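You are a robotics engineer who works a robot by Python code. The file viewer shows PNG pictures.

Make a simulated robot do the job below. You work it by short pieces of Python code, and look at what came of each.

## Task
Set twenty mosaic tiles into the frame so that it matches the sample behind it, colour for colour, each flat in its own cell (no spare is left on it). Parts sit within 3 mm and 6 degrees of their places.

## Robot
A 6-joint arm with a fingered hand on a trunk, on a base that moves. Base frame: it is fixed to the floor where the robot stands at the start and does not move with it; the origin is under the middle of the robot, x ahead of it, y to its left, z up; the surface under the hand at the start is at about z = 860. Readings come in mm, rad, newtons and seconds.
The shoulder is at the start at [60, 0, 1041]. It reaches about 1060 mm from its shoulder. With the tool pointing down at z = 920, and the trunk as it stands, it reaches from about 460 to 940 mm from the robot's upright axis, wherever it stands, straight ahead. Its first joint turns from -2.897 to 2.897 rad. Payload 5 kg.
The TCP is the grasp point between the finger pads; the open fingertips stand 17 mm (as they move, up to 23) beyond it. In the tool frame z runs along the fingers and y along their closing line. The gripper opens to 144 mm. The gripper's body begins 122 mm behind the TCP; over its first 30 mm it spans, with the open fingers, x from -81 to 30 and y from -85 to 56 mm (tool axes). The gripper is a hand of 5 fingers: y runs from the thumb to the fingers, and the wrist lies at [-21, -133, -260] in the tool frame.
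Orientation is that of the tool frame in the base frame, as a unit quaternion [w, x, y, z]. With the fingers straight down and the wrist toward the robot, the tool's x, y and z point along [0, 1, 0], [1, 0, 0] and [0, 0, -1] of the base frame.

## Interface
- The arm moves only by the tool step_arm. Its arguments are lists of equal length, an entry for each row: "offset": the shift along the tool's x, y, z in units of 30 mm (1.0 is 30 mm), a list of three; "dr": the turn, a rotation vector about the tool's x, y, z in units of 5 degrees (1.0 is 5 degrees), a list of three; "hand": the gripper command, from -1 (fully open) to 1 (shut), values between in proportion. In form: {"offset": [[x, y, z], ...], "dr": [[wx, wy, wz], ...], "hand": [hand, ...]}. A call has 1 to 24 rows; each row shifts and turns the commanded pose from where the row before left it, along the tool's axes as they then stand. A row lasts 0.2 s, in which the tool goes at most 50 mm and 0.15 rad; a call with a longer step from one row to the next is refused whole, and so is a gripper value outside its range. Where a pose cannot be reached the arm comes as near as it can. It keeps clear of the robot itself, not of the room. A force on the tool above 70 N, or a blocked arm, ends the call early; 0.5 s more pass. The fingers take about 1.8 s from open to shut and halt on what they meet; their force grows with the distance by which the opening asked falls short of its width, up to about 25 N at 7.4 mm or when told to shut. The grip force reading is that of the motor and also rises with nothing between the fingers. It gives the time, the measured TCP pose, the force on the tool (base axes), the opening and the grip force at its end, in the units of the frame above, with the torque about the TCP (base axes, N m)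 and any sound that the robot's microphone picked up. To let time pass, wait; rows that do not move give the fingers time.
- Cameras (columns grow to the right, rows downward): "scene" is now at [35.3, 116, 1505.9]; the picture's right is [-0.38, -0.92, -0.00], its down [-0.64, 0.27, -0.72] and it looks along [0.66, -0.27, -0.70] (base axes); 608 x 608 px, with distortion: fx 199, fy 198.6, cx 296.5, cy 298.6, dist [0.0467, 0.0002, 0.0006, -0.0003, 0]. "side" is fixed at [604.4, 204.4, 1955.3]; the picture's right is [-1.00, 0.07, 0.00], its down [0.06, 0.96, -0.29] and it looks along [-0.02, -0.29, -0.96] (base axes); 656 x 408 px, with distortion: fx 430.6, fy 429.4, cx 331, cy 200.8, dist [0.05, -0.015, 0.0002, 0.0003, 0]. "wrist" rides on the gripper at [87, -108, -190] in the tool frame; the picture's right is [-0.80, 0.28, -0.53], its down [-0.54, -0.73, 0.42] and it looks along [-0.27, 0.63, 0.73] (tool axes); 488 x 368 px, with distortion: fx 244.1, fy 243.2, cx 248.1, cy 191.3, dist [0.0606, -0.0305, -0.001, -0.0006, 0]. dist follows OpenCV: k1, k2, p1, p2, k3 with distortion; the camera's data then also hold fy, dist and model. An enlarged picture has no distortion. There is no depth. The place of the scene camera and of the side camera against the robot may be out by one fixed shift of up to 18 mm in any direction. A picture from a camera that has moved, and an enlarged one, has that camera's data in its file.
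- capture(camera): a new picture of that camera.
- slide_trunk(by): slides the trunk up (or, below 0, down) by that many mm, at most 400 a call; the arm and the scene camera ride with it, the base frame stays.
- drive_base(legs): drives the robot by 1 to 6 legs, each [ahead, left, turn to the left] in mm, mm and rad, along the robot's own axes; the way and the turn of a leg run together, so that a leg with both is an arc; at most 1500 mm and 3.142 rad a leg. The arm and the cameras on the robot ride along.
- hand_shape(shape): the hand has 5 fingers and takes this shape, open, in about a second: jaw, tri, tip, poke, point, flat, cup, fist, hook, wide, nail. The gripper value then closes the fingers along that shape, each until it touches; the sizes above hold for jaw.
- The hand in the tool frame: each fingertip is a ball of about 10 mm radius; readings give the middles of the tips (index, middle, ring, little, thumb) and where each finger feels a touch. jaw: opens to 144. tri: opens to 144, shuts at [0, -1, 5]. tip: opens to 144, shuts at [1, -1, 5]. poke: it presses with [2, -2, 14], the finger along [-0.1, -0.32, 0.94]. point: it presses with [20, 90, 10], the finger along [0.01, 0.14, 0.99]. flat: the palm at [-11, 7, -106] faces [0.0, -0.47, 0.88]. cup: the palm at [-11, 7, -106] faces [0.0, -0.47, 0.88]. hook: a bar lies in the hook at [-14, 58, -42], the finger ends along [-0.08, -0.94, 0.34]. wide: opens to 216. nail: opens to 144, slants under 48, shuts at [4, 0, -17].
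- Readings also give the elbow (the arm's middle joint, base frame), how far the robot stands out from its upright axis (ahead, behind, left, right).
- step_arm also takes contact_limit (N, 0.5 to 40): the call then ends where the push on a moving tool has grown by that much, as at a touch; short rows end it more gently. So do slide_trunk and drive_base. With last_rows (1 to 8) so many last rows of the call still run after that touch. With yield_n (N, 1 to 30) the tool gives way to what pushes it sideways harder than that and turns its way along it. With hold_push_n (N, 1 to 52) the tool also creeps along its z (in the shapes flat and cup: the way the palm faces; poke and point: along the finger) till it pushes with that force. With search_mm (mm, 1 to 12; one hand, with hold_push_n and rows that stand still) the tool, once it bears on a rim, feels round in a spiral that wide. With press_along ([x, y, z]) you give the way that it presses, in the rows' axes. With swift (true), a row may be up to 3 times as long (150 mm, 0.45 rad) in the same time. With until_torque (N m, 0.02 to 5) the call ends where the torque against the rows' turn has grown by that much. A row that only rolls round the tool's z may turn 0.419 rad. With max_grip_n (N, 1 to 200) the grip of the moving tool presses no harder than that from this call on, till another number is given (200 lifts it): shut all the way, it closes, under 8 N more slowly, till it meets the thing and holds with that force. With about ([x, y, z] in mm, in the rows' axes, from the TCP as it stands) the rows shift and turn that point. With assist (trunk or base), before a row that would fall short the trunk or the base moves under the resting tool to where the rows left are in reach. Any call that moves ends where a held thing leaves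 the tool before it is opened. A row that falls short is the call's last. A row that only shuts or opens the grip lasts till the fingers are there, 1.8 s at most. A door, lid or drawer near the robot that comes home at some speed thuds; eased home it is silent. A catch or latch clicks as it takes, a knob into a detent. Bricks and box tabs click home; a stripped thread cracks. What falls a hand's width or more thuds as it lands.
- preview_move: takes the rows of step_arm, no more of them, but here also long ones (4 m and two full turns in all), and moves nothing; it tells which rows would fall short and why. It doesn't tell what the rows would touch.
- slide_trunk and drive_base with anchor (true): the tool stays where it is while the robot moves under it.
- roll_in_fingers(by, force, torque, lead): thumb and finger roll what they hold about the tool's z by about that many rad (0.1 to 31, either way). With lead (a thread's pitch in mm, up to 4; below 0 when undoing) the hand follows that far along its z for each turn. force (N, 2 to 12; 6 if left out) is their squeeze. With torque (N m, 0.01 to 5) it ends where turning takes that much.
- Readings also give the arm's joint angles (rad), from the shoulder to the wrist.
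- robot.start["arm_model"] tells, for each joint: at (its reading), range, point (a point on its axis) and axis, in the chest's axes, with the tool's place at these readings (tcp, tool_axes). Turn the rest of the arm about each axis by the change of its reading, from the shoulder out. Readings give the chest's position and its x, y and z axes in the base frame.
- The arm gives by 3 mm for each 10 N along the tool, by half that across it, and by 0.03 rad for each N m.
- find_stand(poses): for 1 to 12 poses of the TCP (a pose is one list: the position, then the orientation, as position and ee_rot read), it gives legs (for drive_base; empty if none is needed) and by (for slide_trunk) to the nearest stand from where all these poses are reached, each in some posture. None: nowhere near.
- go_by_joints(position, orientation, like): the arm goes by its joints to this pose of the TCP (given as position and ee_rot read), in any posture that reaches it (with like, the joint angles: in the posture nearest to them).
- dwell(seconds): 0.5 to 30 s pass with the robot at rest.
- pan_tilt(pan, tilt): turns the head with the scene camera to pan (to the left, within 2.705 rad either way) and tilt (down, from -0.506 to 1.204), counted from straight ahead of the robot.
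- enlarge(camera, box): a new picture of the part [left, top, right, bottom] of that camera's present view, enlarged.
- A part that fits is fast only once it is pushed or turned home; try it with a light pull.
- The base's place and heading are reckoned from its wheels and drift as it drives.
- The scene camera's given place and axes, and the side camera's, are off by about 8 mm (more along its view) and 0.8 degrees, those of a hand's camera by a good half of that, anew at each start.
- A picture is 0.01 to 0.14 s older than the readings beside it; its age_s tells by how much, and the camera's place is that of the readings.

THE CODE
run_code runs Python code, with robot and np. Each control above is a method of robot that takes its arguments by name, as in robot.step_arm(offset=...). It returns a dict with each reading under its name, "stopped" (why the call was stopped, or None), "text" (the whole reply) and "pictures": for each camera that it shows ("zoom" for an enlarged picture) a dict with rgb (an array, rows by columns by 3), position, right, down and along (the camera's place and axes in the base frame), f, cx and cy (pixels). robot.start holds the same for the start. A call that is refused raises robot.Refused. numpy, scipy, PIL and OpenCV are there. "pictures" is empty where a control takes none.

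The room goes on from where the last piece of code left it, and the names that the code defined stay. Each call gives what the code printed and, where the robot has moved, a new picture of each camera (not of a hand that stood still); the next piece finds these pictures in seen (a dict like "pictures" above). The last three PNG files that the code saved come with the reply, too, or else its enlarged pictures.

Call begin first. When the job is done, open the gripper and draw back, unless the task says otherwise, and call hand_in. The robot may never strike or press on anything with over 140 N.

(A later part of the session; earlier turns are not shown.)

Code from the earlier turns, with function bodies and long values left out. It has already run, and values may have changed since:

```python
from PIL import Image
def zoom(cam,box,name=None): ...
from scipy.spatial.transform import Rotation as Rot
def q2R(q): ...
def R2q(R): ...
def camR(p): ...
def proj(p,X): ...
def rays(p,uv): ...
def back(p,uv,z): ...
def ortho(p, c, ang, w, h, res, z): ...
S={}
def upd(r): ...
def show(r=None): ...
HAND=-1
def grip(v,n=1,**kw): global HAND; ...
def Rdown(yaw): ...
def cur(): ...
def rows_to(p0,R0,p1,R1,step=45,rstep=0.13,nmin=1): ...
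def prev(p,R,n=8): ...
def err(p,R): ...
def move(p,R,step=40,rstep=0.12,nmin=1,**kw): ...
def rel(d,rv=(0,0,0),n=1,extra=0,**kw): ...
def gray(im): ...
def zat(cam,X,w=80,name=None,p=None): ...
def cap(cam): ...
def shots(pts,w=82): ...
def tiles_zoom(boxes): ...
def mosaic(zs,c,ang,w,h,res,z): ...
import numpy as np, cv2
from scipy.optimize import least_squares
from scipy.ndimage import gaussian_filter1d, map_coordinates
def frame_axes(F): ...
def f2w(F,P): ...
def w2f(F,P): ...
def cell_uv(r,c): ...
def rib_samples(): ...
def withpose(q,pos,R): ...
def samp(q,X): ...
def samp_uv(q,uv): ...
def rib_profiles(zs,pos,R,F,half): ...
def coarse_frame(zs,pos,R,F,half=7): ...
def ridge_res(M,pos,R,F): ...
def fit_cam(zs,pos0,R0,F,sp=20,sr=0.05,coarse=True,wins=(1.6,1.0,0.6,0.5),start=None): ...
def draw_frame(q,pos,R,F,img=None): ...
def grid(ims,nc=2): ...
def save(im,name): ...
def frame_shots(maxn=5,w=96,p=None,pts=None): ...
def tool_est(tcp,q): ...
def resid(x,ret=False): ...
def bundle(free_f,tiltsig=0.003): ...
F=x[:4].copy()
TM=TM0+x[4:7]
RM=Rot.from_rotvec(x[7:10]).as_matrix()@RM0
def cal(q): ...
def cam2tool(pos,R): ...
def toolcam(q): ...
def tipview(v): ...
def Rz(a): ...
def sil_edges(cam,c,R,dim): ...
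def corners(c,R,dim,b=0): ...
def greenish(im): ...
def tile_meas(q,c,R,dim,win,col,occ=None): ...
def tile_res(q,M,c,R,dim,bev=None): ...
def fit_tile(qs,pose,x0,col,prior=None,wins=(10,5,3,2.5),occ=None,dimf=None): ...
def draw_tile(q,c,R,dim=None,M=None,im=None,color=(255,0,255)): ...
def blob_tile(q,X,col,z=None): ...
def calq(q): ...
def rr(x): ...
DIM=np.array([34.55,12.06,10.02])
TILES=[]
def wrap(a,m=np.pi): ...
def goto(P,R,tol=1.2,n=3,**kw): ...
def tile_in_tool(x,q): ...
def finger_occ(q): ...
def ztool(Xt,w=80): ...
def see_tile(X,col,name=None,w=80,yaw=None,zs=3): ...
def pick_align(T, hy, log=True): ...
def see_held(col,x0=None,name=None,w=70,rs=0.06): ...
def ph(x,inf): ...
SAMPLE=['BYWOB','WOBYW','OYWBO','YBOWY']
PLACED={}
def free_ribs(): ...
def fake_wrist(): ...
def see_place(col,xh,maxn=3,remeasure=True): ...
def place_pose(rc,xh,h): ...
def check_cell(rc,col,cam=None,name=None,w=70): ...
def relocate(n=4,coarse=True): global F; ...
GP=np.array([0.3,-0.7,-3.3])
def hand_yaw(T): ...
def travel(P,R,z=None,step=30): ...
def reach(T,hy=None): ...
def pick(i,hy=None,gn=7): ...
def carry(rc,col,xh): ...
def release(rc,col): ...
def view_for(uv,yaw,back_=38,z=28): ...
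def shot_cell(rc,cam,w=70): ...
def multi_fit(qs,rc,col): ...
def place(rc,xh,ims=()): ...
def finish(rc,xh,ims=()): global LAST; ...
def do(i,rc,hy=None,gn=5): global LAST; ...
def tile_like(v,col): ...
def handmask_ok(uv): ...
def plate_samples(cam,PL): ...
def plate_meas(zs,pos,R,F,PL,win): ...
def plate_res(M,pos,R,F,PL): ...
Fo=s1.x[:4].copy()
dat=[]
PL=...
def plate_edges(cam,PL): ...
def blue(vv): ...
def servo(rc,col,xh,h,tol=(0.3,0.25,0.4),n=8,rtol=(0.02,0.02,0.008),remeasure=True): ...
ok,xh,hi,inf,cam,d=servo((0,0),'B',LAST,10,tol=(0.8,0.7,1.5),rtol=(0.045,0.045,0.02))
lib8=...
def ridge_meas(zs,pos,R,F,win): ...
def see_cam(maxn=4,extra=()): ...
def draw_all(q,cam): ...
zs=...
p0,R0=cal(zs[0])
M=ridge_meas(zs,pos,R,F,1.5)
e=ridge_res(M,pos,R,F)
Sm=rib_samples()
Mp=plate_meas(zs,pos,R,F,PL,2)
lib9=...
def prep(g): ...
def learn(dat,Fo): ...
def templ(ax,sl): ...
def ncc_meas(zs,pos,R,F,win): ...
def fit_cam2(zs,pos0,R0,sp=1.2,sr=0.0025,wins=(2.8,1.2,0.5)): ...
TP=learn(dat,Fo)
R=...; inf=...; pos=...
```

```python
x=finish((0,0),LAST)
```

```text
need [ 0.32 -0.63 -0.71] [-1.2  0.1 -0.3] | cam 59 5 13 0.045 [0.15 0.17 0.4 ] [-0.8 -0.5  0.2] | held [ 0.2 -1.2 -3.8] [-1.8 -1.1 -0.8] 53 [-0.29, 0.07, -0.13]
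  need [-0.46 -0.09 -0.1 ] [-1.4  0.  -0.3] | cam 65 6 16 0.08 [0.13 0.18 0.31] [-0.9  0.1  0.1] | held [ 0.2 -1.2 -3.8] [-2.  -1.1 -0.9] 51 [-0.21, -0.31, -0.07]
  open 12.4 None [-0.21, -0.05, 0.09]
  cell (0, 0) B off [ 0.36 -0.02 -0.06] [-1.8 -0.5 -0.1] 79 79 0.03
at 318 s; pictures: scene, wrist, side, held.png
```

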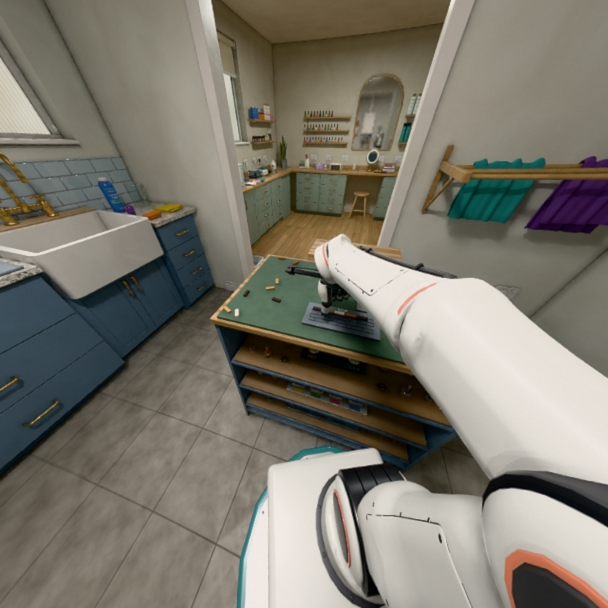

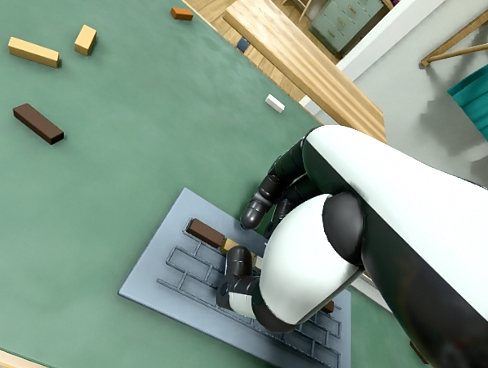

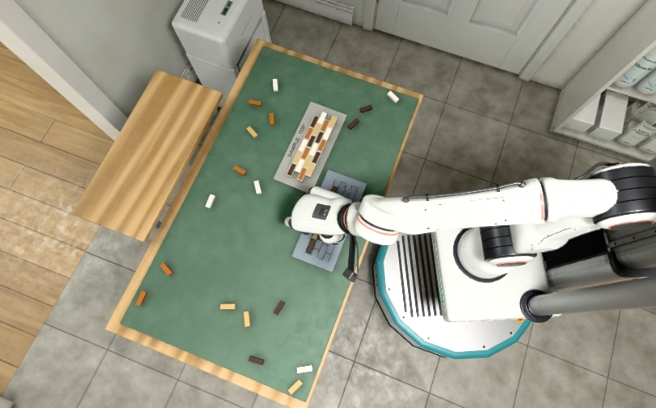

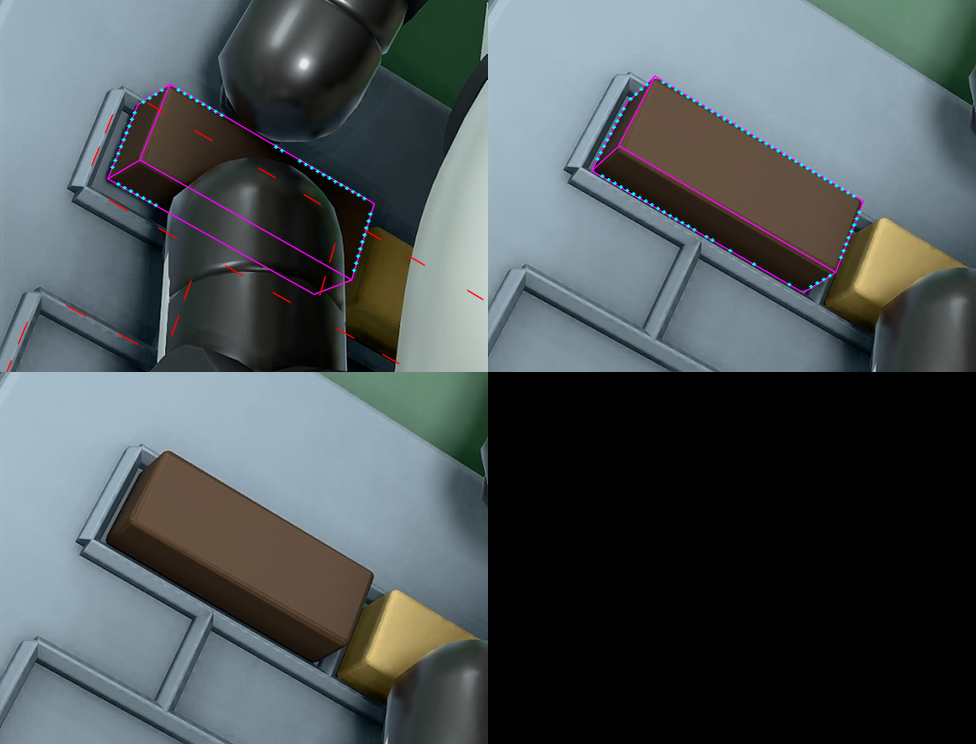

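```python
def finish(rc,xh,ims=()):
    global LAST
    col=SAMPLE[rc[0]][rc[1]]; LAST=xh; h=float(np.clip(8.6-(xh[2]+10.8),1.0,2.0))
    ok,xh,hi,inf,cam,d=servo(rc,col,xh,h,tol=(0.55,0.42,0.6),rtol=(0.045,0.04,0.016),n=10); LAST=xh
    im=draw_frame(hi['q'],*cam,F,hi['im']); save(im,'held.png'); assert ok and hi['n']>25,'not aligned'
    x,ci=release(rc,col); out=grid([im,ci['im'],ci['q']['rgb']],3); save(out,'held.png'); return x
x=do(2,(1,4))
```

```text
seen [ 763.87 -183.44  877.02    1.78] [32.65  0.74 12.93] 2.5 70 0.015
  off [0.63 0.79 4.43] 0.1 56 0.008 [0.16 0.07 0.24] [-0.3, 0.5, -0.2]
  off [ 0.   -0.71  0.35] 0.1 55 0.008 [0.15 0.07 0.23] [-0.9, 0.1, 0.0]
  off [-0.22  0.28 -0.7 ] 0.1 57 0.011 [0.15 0.07 0.22] [0.2, 0.2, 0.4]
  off [-0.24  0.29  0.37] 0.1 56 0.009 [0.15 0.07 0.22] [-0.2, 0.3, -0.1]
  off [ 0.07 -0.66  0.31] 0.0 56 0.009 [0.15 0.07 0.23] [0.0, -0.8, 0.2]
  off [-0.17  0.28  0.35] 0.1 56 0.009 [0.15 0.07 0.22] [0.9, -0.1, 0.4]
  held [-0.04 -0.76 -4.08] [-0.3 -0.9 -0.4] 43 43 0.012 sd [0.16 0.23 0.41] [1.  0.7 0.4] gap 6.0 5.2
  held [ 0.03 -0.86 -4.23] [-0.1 -0.7 -0.5] 44 44 0.019 sd [0.17 0.23 0.41] [1.  0.7 0.4] gap 6.0 4.5
  touch [[-1.8, 4.3, -7.8], None, None, None, [-1.6, -7.0, -7.1]]
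  need [-0.23  0.08 -3.84] [-0.2  1.   0.1] | cam 125 38 11 0.072 [0.04 0.07 0.16] [-0.4  0.1  0.8] | held [ 0.  -0.9 -4.4] [-0.2 -1.6 -0.4] 42 [0.04, 0.02, -0.22]
  need [ 0.37 -0.23  1.16] [-0.4  0.9  0.1] | cam 121 37 11 0.071 [0.03 0.07 0.16] [0.1 0.2 0.7] | held [ 0.  -1.  -4.4] [-0.3 -1.6 -0.4] 44 [0.16, 0.35, -0.29]
  need [ 0.41 -0.17 -6.96] [-0.8  0.6 -0.1] | cam 121 37 11 0.07 [0.03 0.07 0.16] [0.1 0.2 0.7] | held [ 0.1 -1.  -4.5] [-0.7 -1.3 -0.6] 41 [0.16, 0.35, -0.29]
  need [0.4  0.34 0.67] [-3.1  1.6 -3.1] | cam 121 36 11 0.067 [0.03 0.07 0.16] [-0.2  1.4 -0.3] | held [-0.2 -0.8 -3.7] [-3.1 -2.3 -3.7] 51 [-0.03, 0.16, 0.1]
  need [ 0.43 -0.29 -0.49] [-0.6  0.3 -0.3] | cam 123 35 11 0.065 [0.03 0.06 0.15] [-0.  -0.2  0.4] | held [-0.2 -0.8 -3.8] [-3.4 -2.3 -3.9] 51 [-0.2, -0.08, 0.08]
  open 13.4 None [0.07, 0.04, -0.07]
  cell (1, 4) W off [ 0.22 -0.09  0.22] [4.  0.4 0.2] 79 79 0.046
at 344 s; pictures: scene, wrist, side, held.png
```

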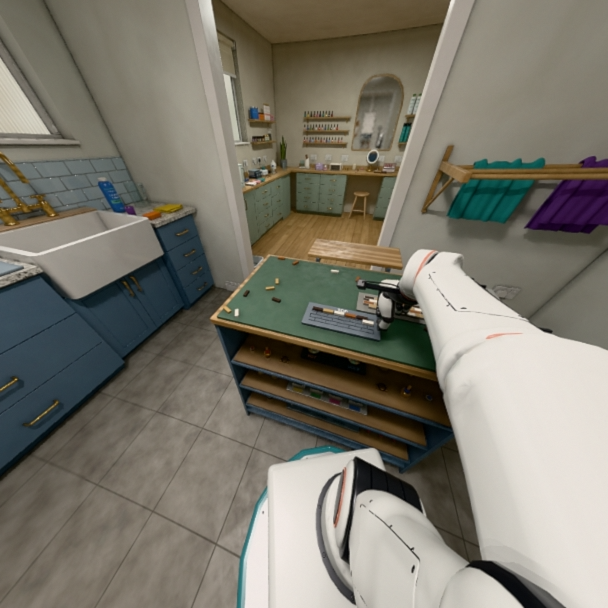

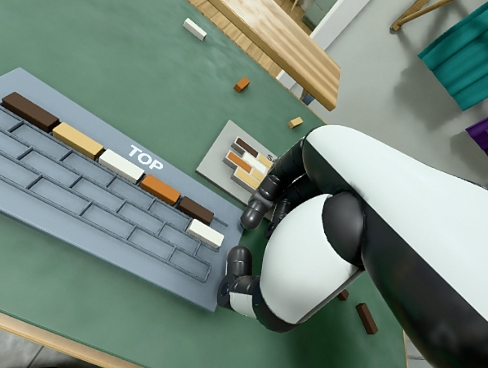

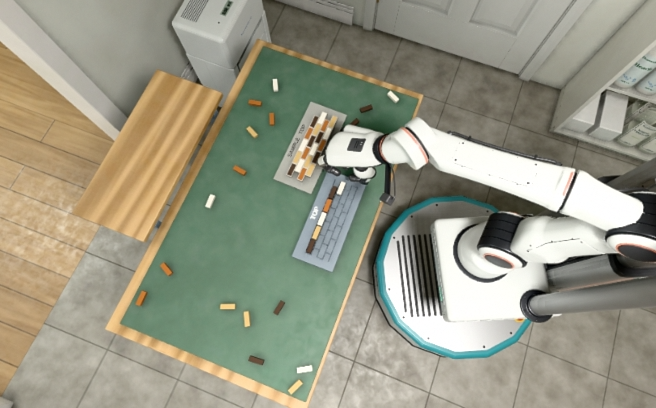

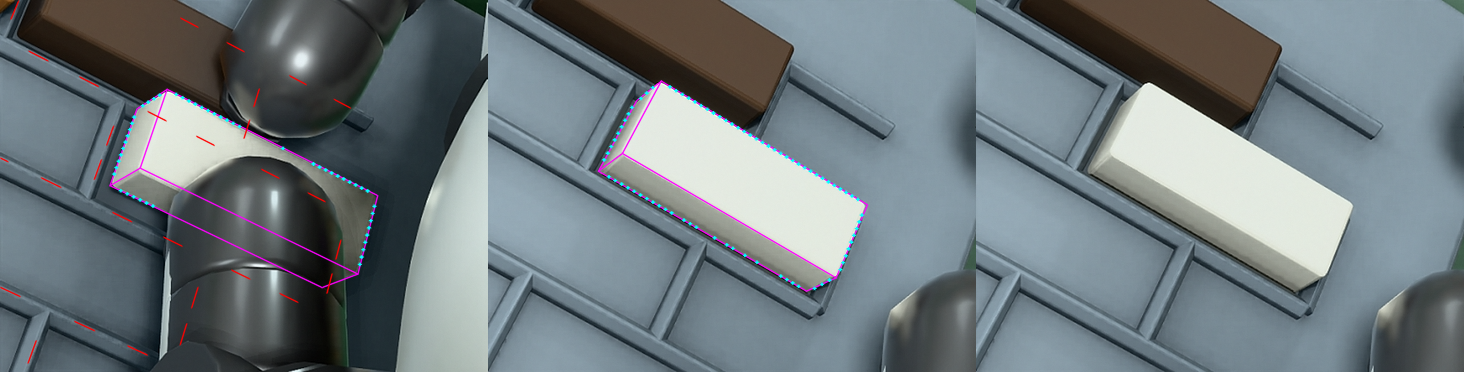

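```python
qs=[]
for yaw in (0.5,-0.43,-1.2):
    cam=view_for(cell_uv(1,4),yaw,36); qs.append(shot_cell((1,4),cam))
x,ims=multi_fit(qs,(1,4),'W')
for q in qs: multi_fit([q],(1,4),'W')
save(grid(ims+[q['rgb'] for q in qs],3),'a.png')
```

```text
cam 163 25 0.057 [-0.3 -0.3 -0.6]
  cam 107 28 0.068 [ 0.4 -0.2  0.8]
  cam 107 28 0.066 [ 0.4 -0.3  0.8]
  cell (1, 4) W off [ 0.2   0.05 -0.02] [2.9 0.8 0.4] bias -0.027 212 214 0.049 [0.02 0.04 0.08]
  cell (1, 4) W off [-0.6   1.   -1.95] [-2.6  1.2  0.7] bias -0.076 75 76 0.053 [0.2  0.33 0.71]
  cell (1, 4) W off [-0.   -0.52  1.04] [1.3 0.5 0.4] bias -0.088 70 70 0.036 [0.15 0.39 0.76]
  cell (1, 4) W off [ 0.01 -0.49  1.  ] [1.5 0.4 0.3] bias -0.087 72 72 0.037 [0.15 0.41 0.79]
at 350 s; pictures: scene, wrist, side, a.png
```

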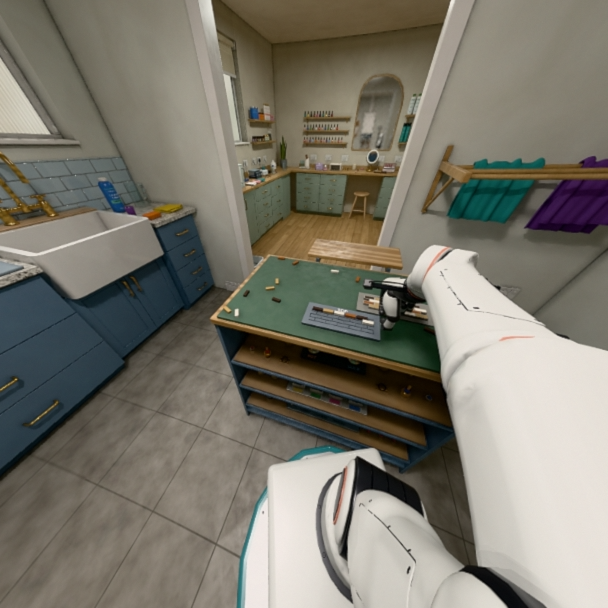

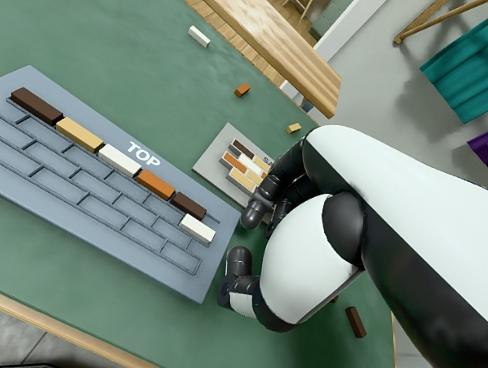

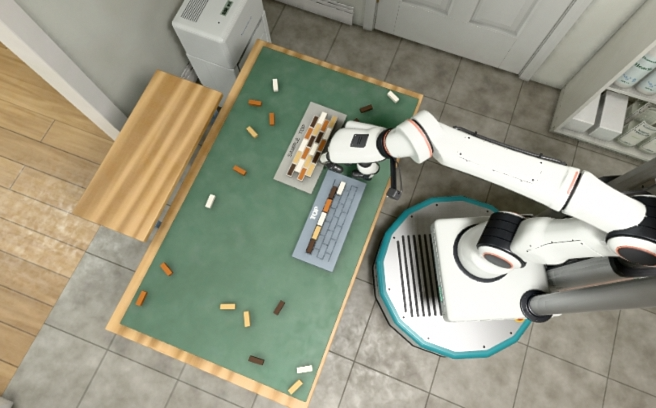

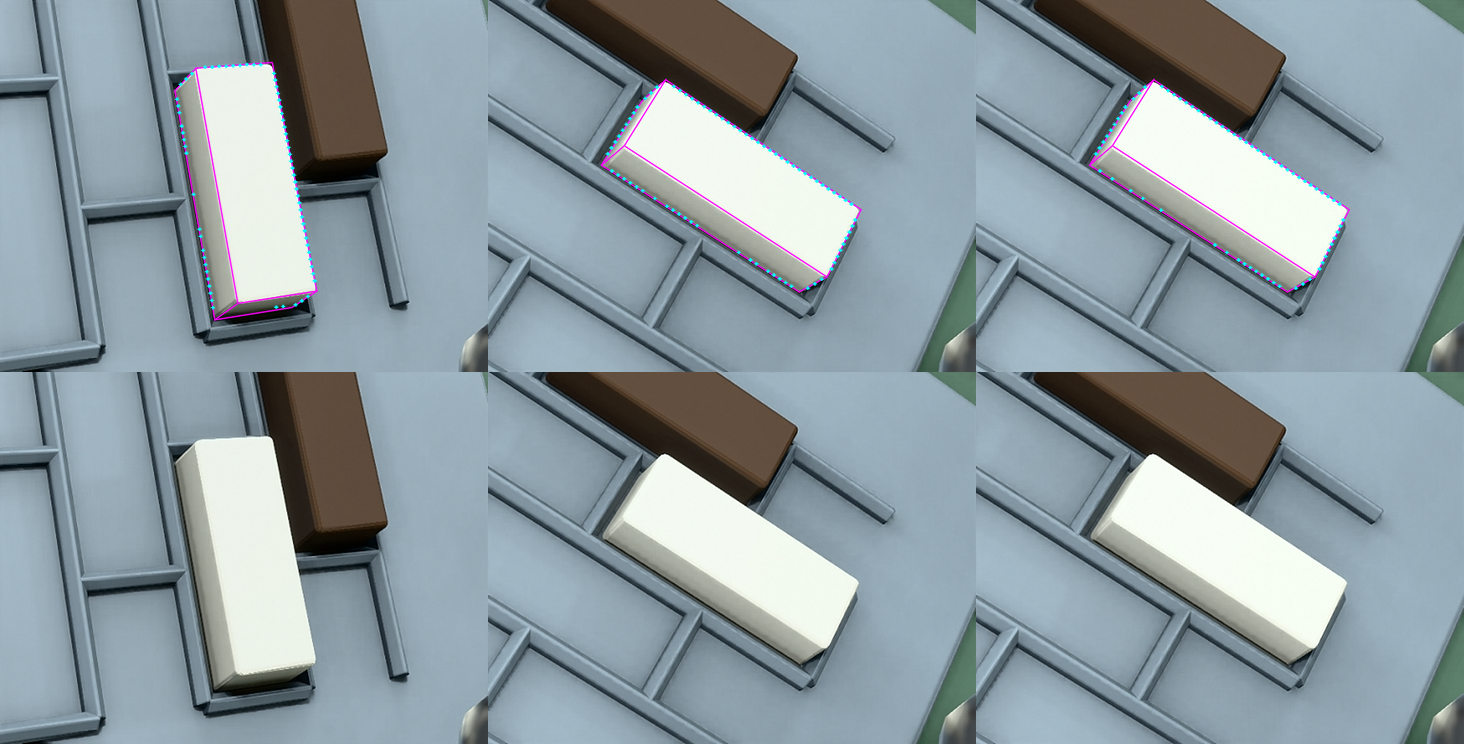

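```python
print(S['text'])
R=Rdown(-1.2); P=f2w(F,[[*cell_uv(1,4),28]])[0]-R@[36,5,0]; print(P); print(prev(P,R,7)['text'])
print([ (q['position'].round(1)) for q in qs])
```

```text
clock: 349.7
position: [526.5, -196.0, 912.9]
ee_rot: [0.003, 0.83, 0.558, 0.0]
force: [-0.9, -0.2, -0.9]
mean force: [-0.08, 0.08, -0.31]
torque: [0.03, -0.01, 0.01]
finger_gap: 17.4
finger_force: 0.0
shape: nail
fingertips: [[4.1, 21.4, -14.3], [-13.1, -5.4, -67.1], [-34.6, -10.5, -78.1], [-52.9, -11.3, -88.1], [3.0, -20.0, -16.8]]
joint angles: [0.579, -0.421, 0.0, 2.222, -0.035, 0.82, -0.506]
elbow: [49.0, 57.1, 1230.8]
joints allow a turn about the tool's z of: [4.014, -1.92]
trunk travel left (down, up): [-300.0, 290.0]
robot x, y, heading: [82.7, 0.5, 0.003]
stands out: [523.0, 319.0, 319.0, 319.0]
chest position: [83.0, 0.6, 890.7]
chest axes: [[1.0, -0.0008, -0.0001], [0.0008, 1.0, -0.0001], [0.0001, 0.0001, 1.0]]
head pan, tilt: [-0.152, 0.7]
[ 510.26533307 -171.27882192  915.20618463]
would fall short: row 1, 2, 3, 4, 5, 6, 7 (row 1: the arm would meet the robot's body; short by 4.0 mm and 0.122 rad; another posture of the arm reaches the last pose; with assist the robot looks for a place from which the rows are in reach)
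fingertips at the last pose, as now bent (base frame): [[522.0, -189.0, 932.0], [497.0, -171.0, 984.0], [474.0, -175.0, 995.0], [458.0, -179.0, 1005.0], [506.0, -150.0, 935.0]]
[array([ 424.2, -176. , 1113.4]), array([ 457.3,  -75.4, 1111.2]), array([ 457.4,  -75.4, 1111.2])]
at 350 s; pictures: scene, wrist, side
```

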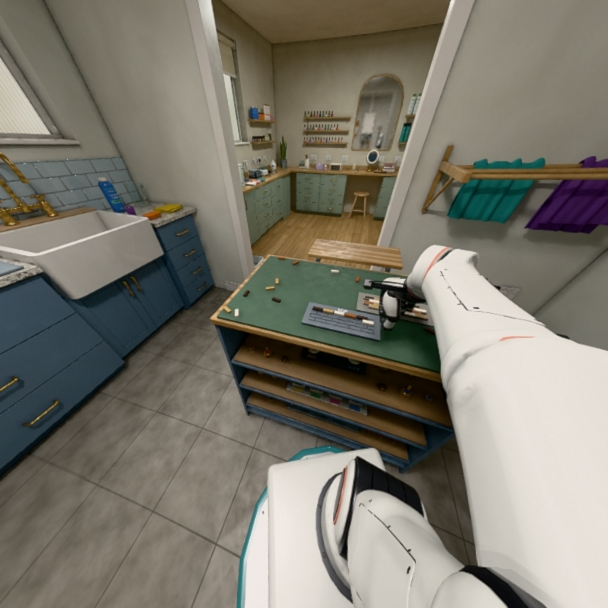

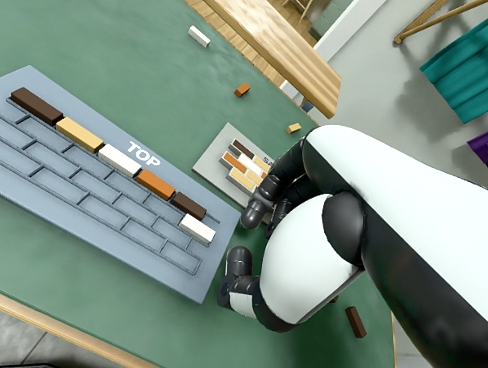

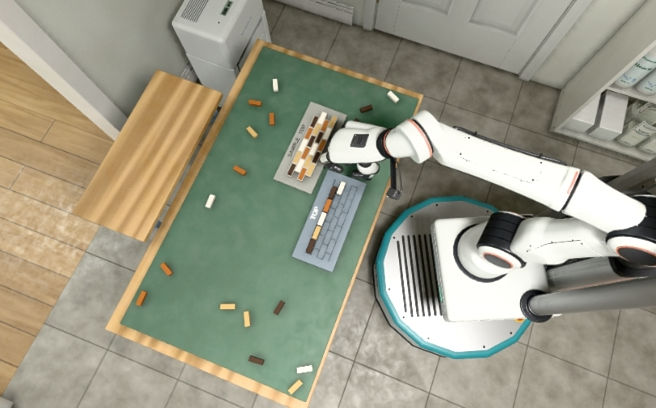

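```python
p0,R0=cur(); r=rel([15,5,10],n=2,extra=1); print(cur()[0]-p0,r['ee_rot'])
def move(p,R,step=40,rstep=0.12,nmin=1,**kw):
    p0,R0=cur(); off,dr=rows_to(p0,R0,p,R,step,rstep,nmin)
    for i in range(0,len(off),24):
        r=upd(robot.step_arm(offset=off[i:i+24],dr=dr[i:i+24],hand=[HAND]*len(off[i:i+24]),**kw))
        if r['stopped']: print('STOPPED',r['stopped']); break
    e,a=err(p,R)
    if np.abs(e).max()>7 or np.abs(a).max()>0.03: print('SHORT',e.round(1),a.round(3),r['text'][:200])
    return r
move([600,-120,930],Rdown(F[2]))
def cells_ok():
    for r_ in (1,2,3):
        for c_ in range(5):
            if (r_,c_) in PLACED: continue
            res=[]
            for dy in (-0.1,0,0.1):
                P,R=place_pose((r_,c_),np.r_[GP,0,0,dy],1); res+=['every row' in prev(P+[0,0,dz],R,6)['text'] for dz in (0,35)]
            if not all(res): print((r_,c_),res)
cells_ok()
```

```text
[15.4  5.9 12.5] [0.003, 0.83, 0.558, 0.0]
(3, 2) [True, True, True, False, True, False]
(3, 3) [False, False, False, False, False, False]
(3, 4) [False, False, False, False, False, False]
at 352 s; pictures: scene, wrist, side
```

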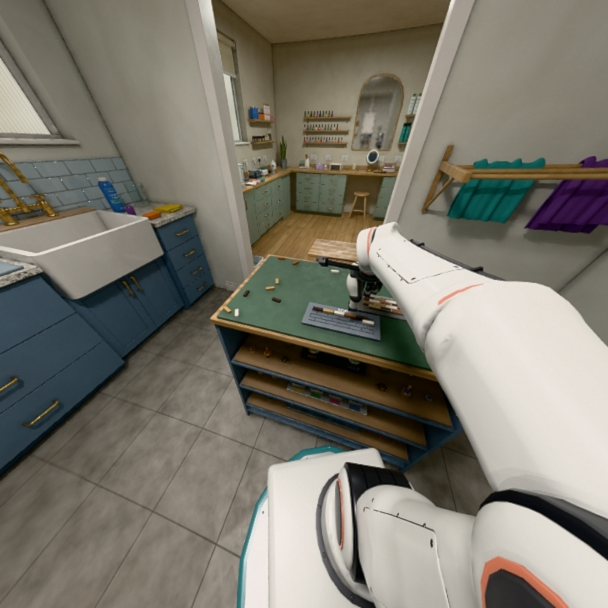

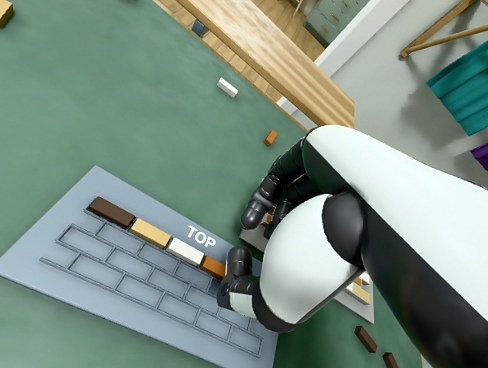

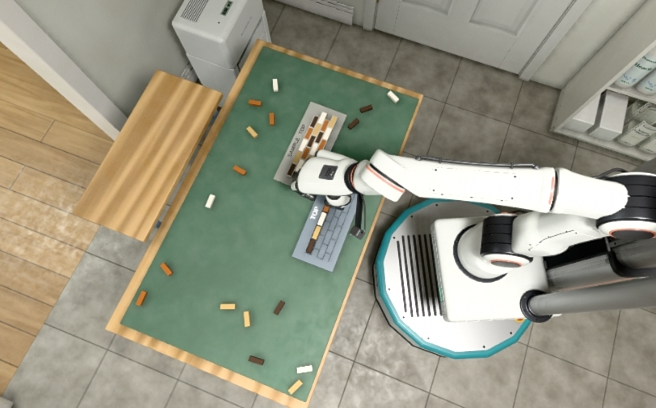

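```python
move([620,-100,950],Rdown(F[2]))
r=upd(robot.slide_trunk(by=90,anchor=True)); print(r['stopped'],r['position'],r['joint angles'],r['chest position'])
cells_ok()
move([700,-60,930],Rdown(-0.1))
for i,T in enumerate(TILES):
    if not T.get('used'): print(i,T['col'],round(hand_yaw(T),2),reach(T))
```

```text
None [620.8, -100.9, 952.9] [0.188, -0.229, 0.0, 2.192, -0.431, 0.654, 0.255] [83.3, 1.0, 980.0]
0 W 0.01 [True, True, True]
1 W -2.46 [True, True, True]
3 W -0.37 [True, True, True]
5 W 1.6 [True, True, True]
6 O -1.82 [True, True, True]
7 O -0.02 [True, True, True]
8 O 1.02 [True, True, True]
9 O 0.67 [False, False, False]
10 O -0.4 [False, False, False]
12 Y 0.69 [True, True, True]
13 Y 1.53 [True, True, True]
14 Y 0.09 [True, True, True]
16 Y -0.9 [True, True, True]
17 B -1.2 [True, True, True]
18 B -0.85 [True, True, True]
21 B -0.62 [True, True, True]
22 B 1.25 [True, True, True]
at 356 s; pictures: scene, wrist, side
```

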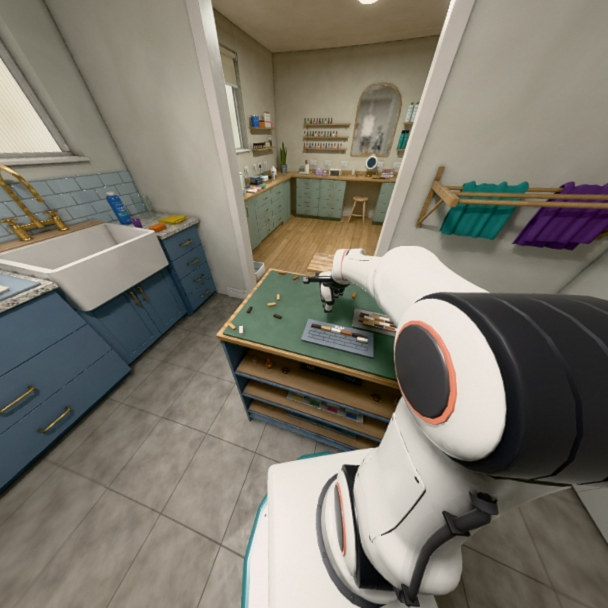

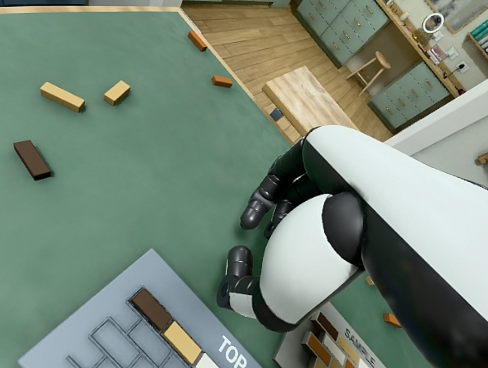

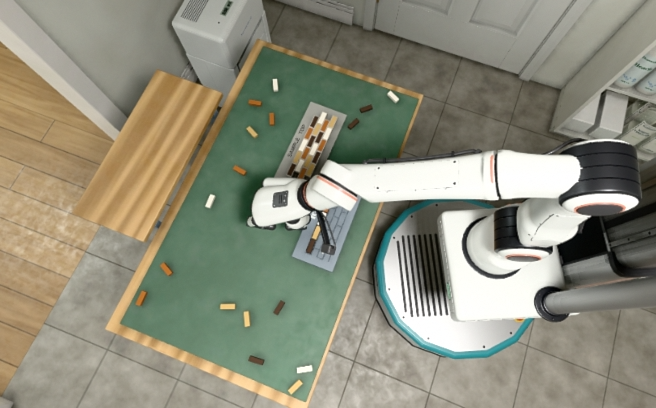

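```python
def good_(x): return np.abs(x[:2]).max()<1.0 and abs(x[2])<1.1 and np.abs(x[3:]).max()<0.075
def keep(n): save(np.array(Image.open('held.png')),n)
x=do(12,(1,3)); keep('a.png'); assert good_(x)
x=do(21,(1,2))
```

```text
seen [ 775.29 -344.27  878.44    2.24] [32.83 -0.72 11.4 ] -1.0 71 0.044
  off [-1.21 -0.61  3.97] 0.2 52 0.028 [0.18 0.02 0.25] [0.6, -0.3, 0.1]
  off [ 0.35  0.71 -0.33] 0.3 51 0.021 [0.17 0.02 0.24] [0.3, 0.2, -0.6]
  off [ 0.15 -1.06  0.72] 0.2 53 0.024 [0.18 0.02 0.24] [0.1, -0.4, -0.6]
  off [ 0.99 -0.18  0.12] 0.2 53 0.026 [0.18 0.03 0.24] [-0.1, 0.2, -1.1]
  held [ 1.55 -1.81 -3.13] [ 0.2  0.2 -2.3] 44 44 0.022 sd [0.2  0.29 0.51] [1.1 0.8 0.4] gap 3.0 5.5
  held [ 1.56 -1.87 -3.2 ] [-0.1  0.1 -2.3] 48 48 0.024 sd [0.19 0.28 0.49] [1.1 0.8 0.4] gap 3.0 5.0
  touch [[-1.5, 4.5, -6.0], None, None, None, [-2.7, -7.8, -5.8]]
  need [ 0.32  0.52 -2.73] [-0.4  1.2 -0.4] | cam 113 27 29 0.065 [0.04 0.07 0.15] [-0.4  0.9  0.4] | held [ 1.4 -2.  -3.2] [-0.4 -1.1 -2.7] 49 [0.19, 0.14, 0.35]
  need [0.69 0.17 0.44] [-0.5  1.2 -0.4] | cam 115 33 21 0.04 [0.04 0.07 0.16] [-0.3 -0.1  0.3] | held [ 1.4 -1.9 -3.1] [-0.5 -1.1 -2.6] 49 [0.0, 0.2, -0.36]
  need [ 0.69  0.16 -8.55] [-0.5  1.2 -0.4] | cam 115 33 21 0.04 [0.04 0.07 0.16] [-0.3 -0.1  0.3] | held [ 1.4 -1.9 -3.1] [-0.6 -1.1 -2.6] 49 [0.0, 0.2, -0.36]
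  need [ 0.81 -0.95 -0.43] [-0.9  0.7  7.5] | cam 102 25 30 0.055 [0.03 0.07 0.15] [-0.1  0.9 -0.1] | held [ 2.  -1.3 -3. ] [-0.9 -0.6  5.3] 41 [0.26, -0.08, -0.44]
  need [-0.4  -0.43 -0.29] [-0.9  0.8  0.5] | cam 121 36 23 0.064 [0.03 0.09 0.17] [ 0.5 -0.3  0.3] | held [ 2.  -1.3 -3. ] [-0.4 -0.6  5.6] 41 [0.33, 0.43, -0.04]
  need [-1.12 -0.12  0.1 ] [-0.5  1.4 -6.1] | cam 124 36 24 0.074 [0.03 0.09 0.17] [ 0.6 -0.3  0.3] | held [ 1.2 -1.6 -2.8] [-0.1 -1.2 -1. ] 59 [-0.04, -0.29, -0.45]
  need [0.03 0.24 0.03] [-0.4  0.6 -1.6] | cam 108 30 21 0.045 [0.03 0.07 0.16] [-0.4  0.1 -0. ] | held [ 1.1 -1.6 -2.7] [-0.4 -1.8 -2.1] 60 [-0.32, -0.15, -0.52]
  need [-0.45  0.02  0.61] [-0.4  0.6  0.3] | cam 109 32 19 0.056 [0.03 0.08 0.16] [-0.7  0.5  0.1] | held [ 1.1 -1.6 -2.6] [-0.4 -1.8 -2.2] 59 [-0.19, -0.26, -0.2]
  need [-0.13 -0.23 -0.23] [-0.4  0.6  0.2] | cam 112 33 20 0.056 [0.03 0.08 0.16] [ 0.1  0.5 -0.2] | held [ 1.1 -1.6 -2.7] [-0.4 -1.8 -2.2] 60 [-0.12, 0.2, -0.28]
  open 13.3 None [-0.29, 0.14, 0.08]
  cell (1, 3) Y off [-0.09  0.29  1.08] [-2.6 -4.1  2.2] 56 57 0.046
  seen [715.27 127.33 877.75   0.97] [31.36 -1.35 11.92] 1.6 70 0.021
  off [ 1.   -0.54  2.86] -0.2 54 0.017 [0.07 0.16 0.25] [0.6, 0.0, -0.8]
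  off [ 0.3  -0.32  0.51] -0.2 54 0.016 [0.07 0.16 0.24] [0.7, -0.3, 0.5]
  off [ 0.28 -0.39  0.55] -0.2 54 0.018 [0.07 0.16 0.24] [-0.4, -1.3, 0.2]
  off [-0.34  0.24 -0.58] -0.2 52 0.012 [0.06 0.16 0.23] [-0.1, 0.6, -0.2]
  off [-0.34  0.21 -0.54] -0.2 51 0.013 [0.06 0.16 0.23] [0.6, 0.0, 0.1]
  off [-0.34  0.19 -0.57] -0.2 52 0.014 [0.06 0.16 0.23] [-1.0, 0.1, -0.6]
  off [-0.63 -0.51  0.61] -0.2 55 0.015 [0.06 0.16 0.23] [0.0, 0.6, 0.6]
  held [ 1.27 -0.61 -4.63] [ 0.4 -1.3 -2.6] 51 51 0.027 sd [0.18 0.26 0.46] [1.1 0.8 0.4] gap 6.3 4.7
  held [ 1.15 -0.4  -4.27] [-0.2 -1.5 -2.4] 48 48 0.019 sd [0.18 0.26 0.46] [1.1 0.8 0.4] gap 6.3 5.1
  touch [[-1.3, 6.0, -6.3], None, None, None, [-1.2, -5.9, -7.6]]
  need [-0.45  0.72 -3.44] [ 0.2  0.1 -0.2] | cam 111 27 34 0.05 [0.04 0.07 0.18] [0.7 0.4 0.1] | held [ 1.1 -0.4 -4.4] [-0.2 -1.9 -2.7] 46 [0.45, -0.53, 0.05]
  need [ 0.27  0.02 -0.99] [ 0.2  0.2 -0.2] | cam 122 32 34 0.052 [0.04 0.07 0.16] [-0.3  0.  -0.3] | held [ 1.1 -0.4 -4.4] [-0.2 -2.  -2.6] 48 [-0.09, 0.1, -0.11]
  need [ 0.27  0.02 -8.99] [ 0.2  0.2 -0.2] | cam 122 32 34 0.052 [0.04 0.07 0.16] [-0.3  0.  -0.3] | held [ 1.1 -0.4 -4.4] [-0.2 -2.  -2.6] 47 [-0.09, 0.1, -0.11]
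  need [ 0.8   0.44 -0.12] [ 0.3  0.3 -0.1] | cam 111 29 33 0.047 [0.03 0.08 0.17] [-0.4 -0.5  0.1] | held [ 1.  -0.3 -4.2] [-0.1 -2.1 -2.6] 42 [-0.04, -0.35, -0.24]
  need [-0.11 -0.14 -0.94] [ 0.7  0.1 -0.2] | cam 113 30 33 0.052 [0.03 0.08 0.16] [ 0.  -0.8 -0.2] | held [ 1.1 -0.4 -4.3] [ 0.3 -2.  -2.6] 44 [0.07, -0.45, -0.16]
  need [ 0.17 -0.25  0.61] [ 0.4  0.3 -0.1] | cam 105 24 39 0.055 [0.03 0.07 0.15] [ 0.1  0.5 -0.6] | held [ 1.1 -0.3 -4.2] [-0.1 -2.2 -2.6] 42 [0.01, -0.16, -0.1]
  need [-0.51 -0.76 -0.01] [ 0.9  0.1 -0.2] | cam 106 24 40 0.05 [0.03 0.07 0.15] [-0.3 -0.1 -0.1] | held [ 1.  -0.3 -4.2] [ 0.4 -2.  -2.7] 43 [0.39, -0.12, -0.17]
  need [-0.01 -0.47  0.43] [-3.5  1.5  7.7] | cam 111 29 33 0.053 [0.03 0.08 0.16] [ 0.3  0.  -0.9] | held [ 1.3  0.2 -3.8] [-4.  -3.2  5.3] 36 [-0.5, -0.08, -0.31]
  need [-0.05  0.27 -0.06] [-0.2  0.5  0.4] | cam 113 29 27 0.061 [0.03 0.08 0.19] [ 0.7  0.1 -0.2] | held [ 1.2  0.2 -3.7] [-4.3 -3.5  5.5] 36 [0.04, 0.39, -0.33]
  open 12.3 None [-0.01, -0.02, -0.23]
  cell (1, 2) B off [-0.23 -0.3   0.2 ] [1.8 0.9 0.3] 87 87 0.033
at 417 s; pictures: scene, wrist, side, a.png, held.png
```

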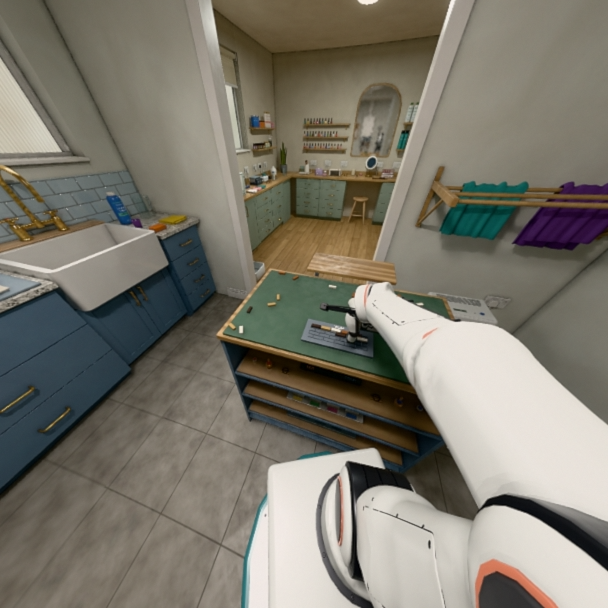

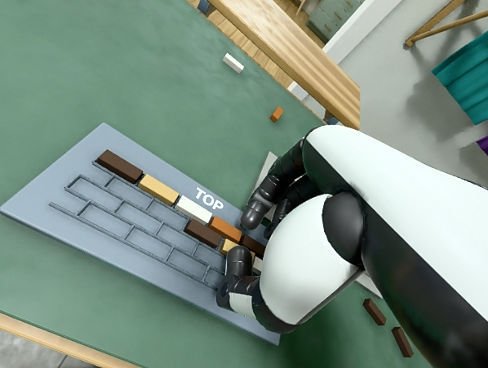

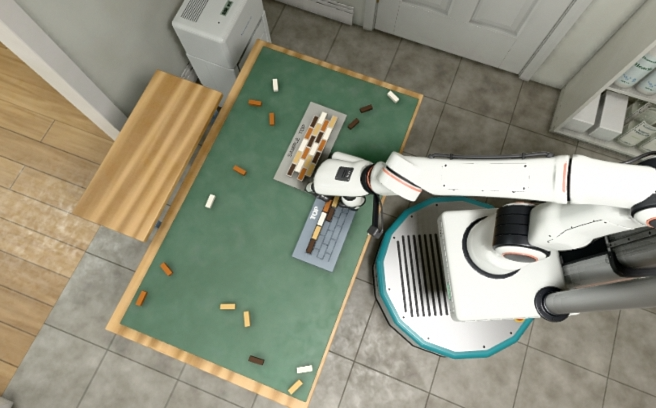

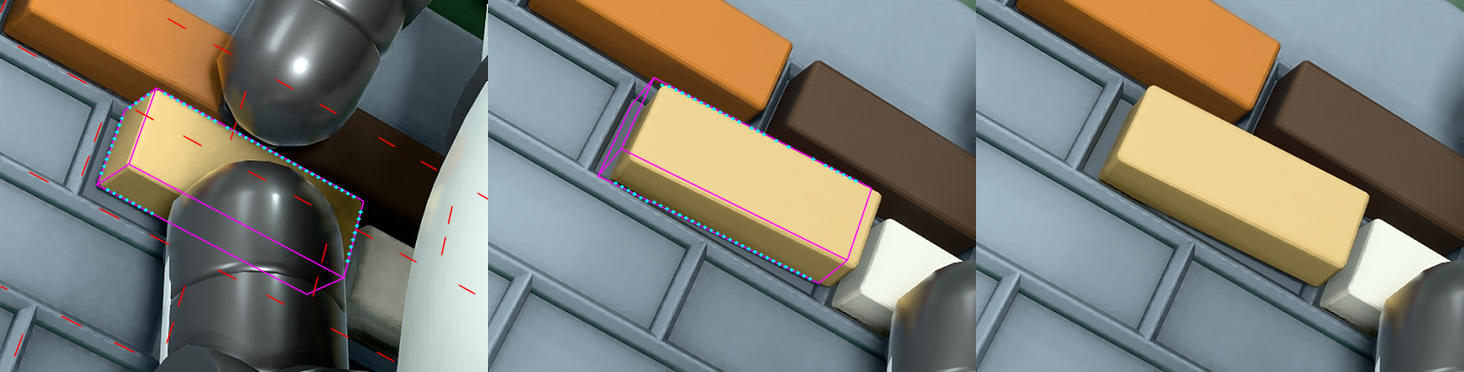

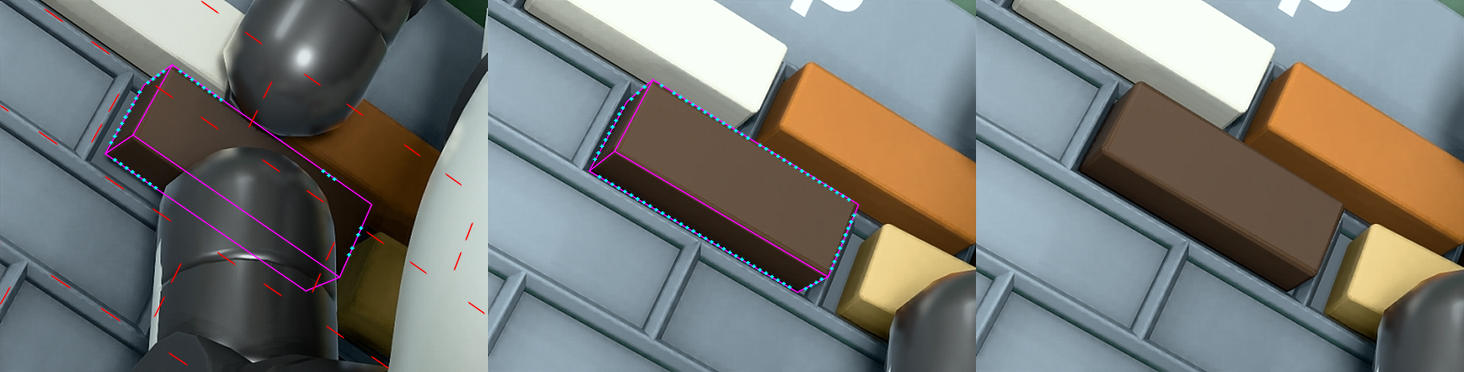

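```python
def check_cell(rc,col,cam=None,name=None,w=70,x0=None):
    if cam is None: cam=see_cam()[:2]
    A=frame_axes(F); c0=np.r_[cell_uv(*rc),-2.8+DIM[2]/2]; pt,Rt=cam2tool(*cam)
    q=withpose(ztool(Rt.T@(f2w(F,c0)[0]-pt),w),*cam)
    pose=lambda x:(f2w(F,c0+x[:3])[0],A@Rot.from_rotvec(x[3:]).as_matrix()); best=None
    for st,wins in [(np.zeros(6),(8,5,3,2.5)),(np.zeros(6),(18,12,8,5,3,2.5))]+[(np.r_[a,b,1,0,0,0],(10,6,3,2.5)) for a,b in ((1.5,0),(-1.5,0),(0,1.5),(0,-1.5))]:
        x,inf=fit_tile([q],pose,st,col,prior=lambda x:np.r_[x[:3]/2,x[3:]/0.08],occ=finger_occ,wins=wins)
        sc=inf['n']*(1-inf['rms']*2)
        if best is None or sc>best[0]+1: best=(sc,x,inf)
    _,x,inf=best; inf['im']=draw_tile(q,*pose(x),None,inf['Ms'][0]); inf['q']=q
    top=x[:3]+Rot.from_rotvec(x[3:]).as_matrix()@[0,0,5]-[0,0,5]; d=w2f(F,cam[0])[0]-c0; ap=top[:2]-d[:2]/d[2]*top[2]; inf['ap']=ap
    print('  cell',rc,col,'off',x[:3].round(2),np.degrees(x[3:]).round(1),'apparent top shift',ap.round(2),inf['n'],inf['tot'],round(inf['rms'],3))
    return x,inf
qs=[]; ims=[]
for yaw in (-0.43,0.4):
    cam=view_for(cell_uv(1,3),yaw,36,22); x,ci=check_cell((1,3),'Y',cam); ims+=[ci['im'],ci['q']['rgb']]
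save(grid(ims),'a.png')
```

```text
cam 103 28 0.054 [ 0.  -0.4  0.2]
  cell (1, 3) Y off [1.45 0.12 1.69] [-1.9 -5.3  1.6] apparent top shift [1.36 1.15] 90 90 0.044
  cam 161 36 0.061 [ 0.9 -0.   0. ]
  cell (1, 3) Y off [1.56 0.04 1.84] [-0.8 -5.   1.8] apparent top shift [0.68 1.06] 88 88 0.049
at 420 s; pictures: scene, wrist, side, a.png
```

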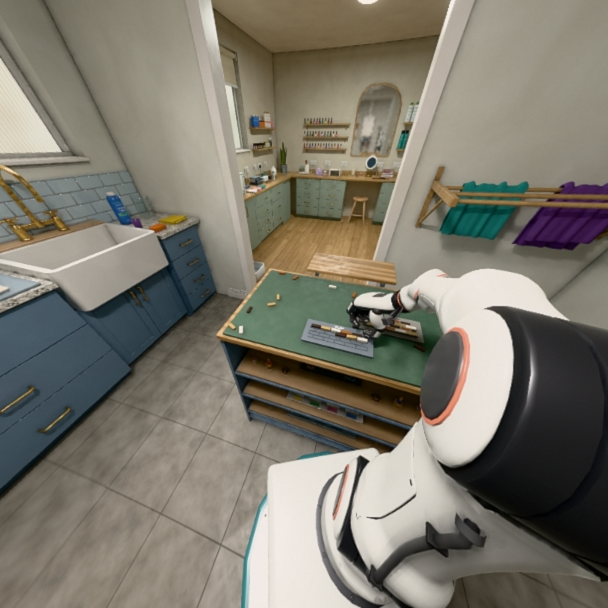

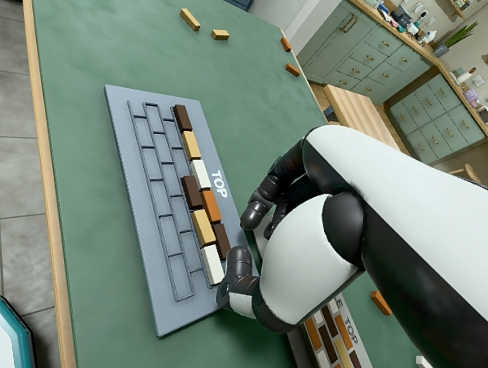

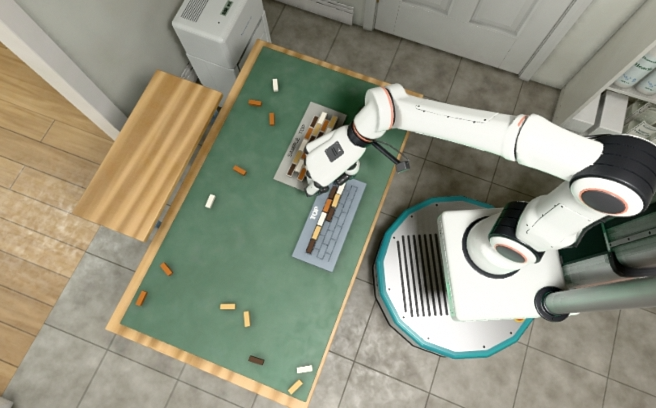

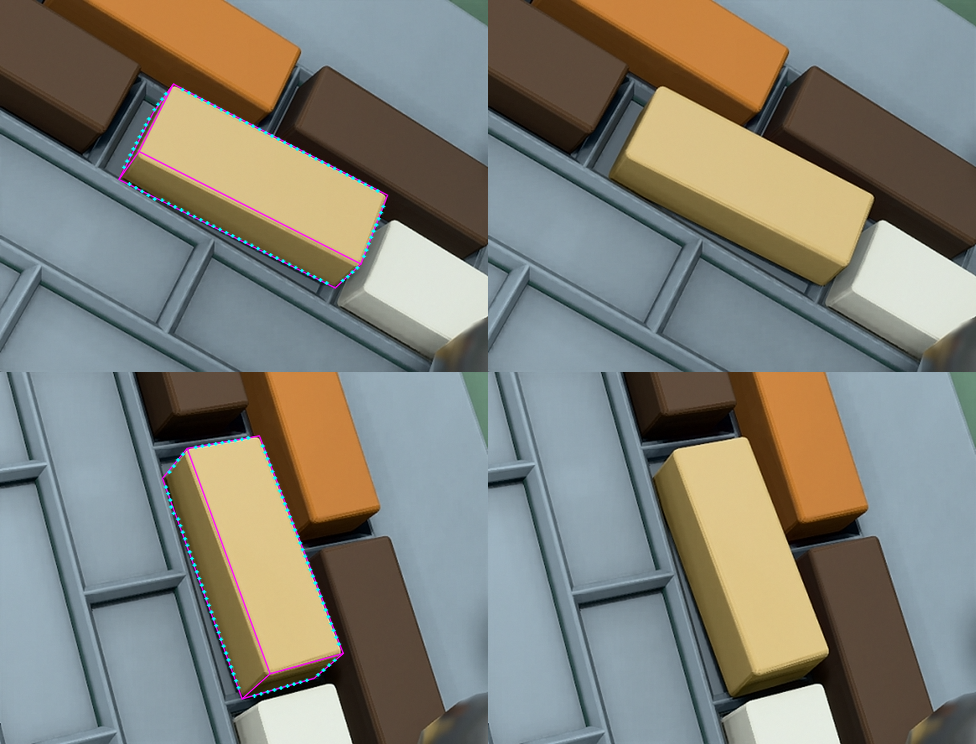

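```python
move(f2w(F,[[*cell_uv(1,3),70]])[0],Rdown(F[2]))
r=upd(robot.hand_shape(shape='poke')); print(r['text'])
q=ztool([2,-2,5],110); save(q['rgb'],'a.png')
```

```text
clock: 423.7
position: [562.5, -127.1, 957.1]
ee_rot: [0.002, 0.843, 0.537, 0.0]
force: [0.1, -0.4, 0.0]
torque: [0.0, -0.01, 0.0]
finger_gap: 0.2
finger_force: 0.0
shape: poke
fingertips: [[2.7, 4.9, 5.9], [-12.2, -5.1, -63.5], [-34.8, -11.4, -70.7], [-53.4, -12.4, -80.9], [15.0, -1.2, -52.8]]
joint angles: [0.304, -0.382, 0.0, 2.302, -0.319, 0.677, 0.051]
elbow: [52.2, 28.9, 1321.8]
trunk travel left (down, up): [-390.0, 200.0]
robot x, y, heading: [82.7, 0.5, 0.003]
stands out: [543.0, 319.0, 319.0, 319.0]
chest position: [83.9, 0.2, 978.8]
chest axes: [[1.0, -0.0008, -0.0001], [0.0008, 1.0, -0.0002], [0.0001, 0.0002, 1.0]]
head pan, tilt: [-0.152, 0.7]
at 424 s; pictures: scene, wrist, side, a.png
```

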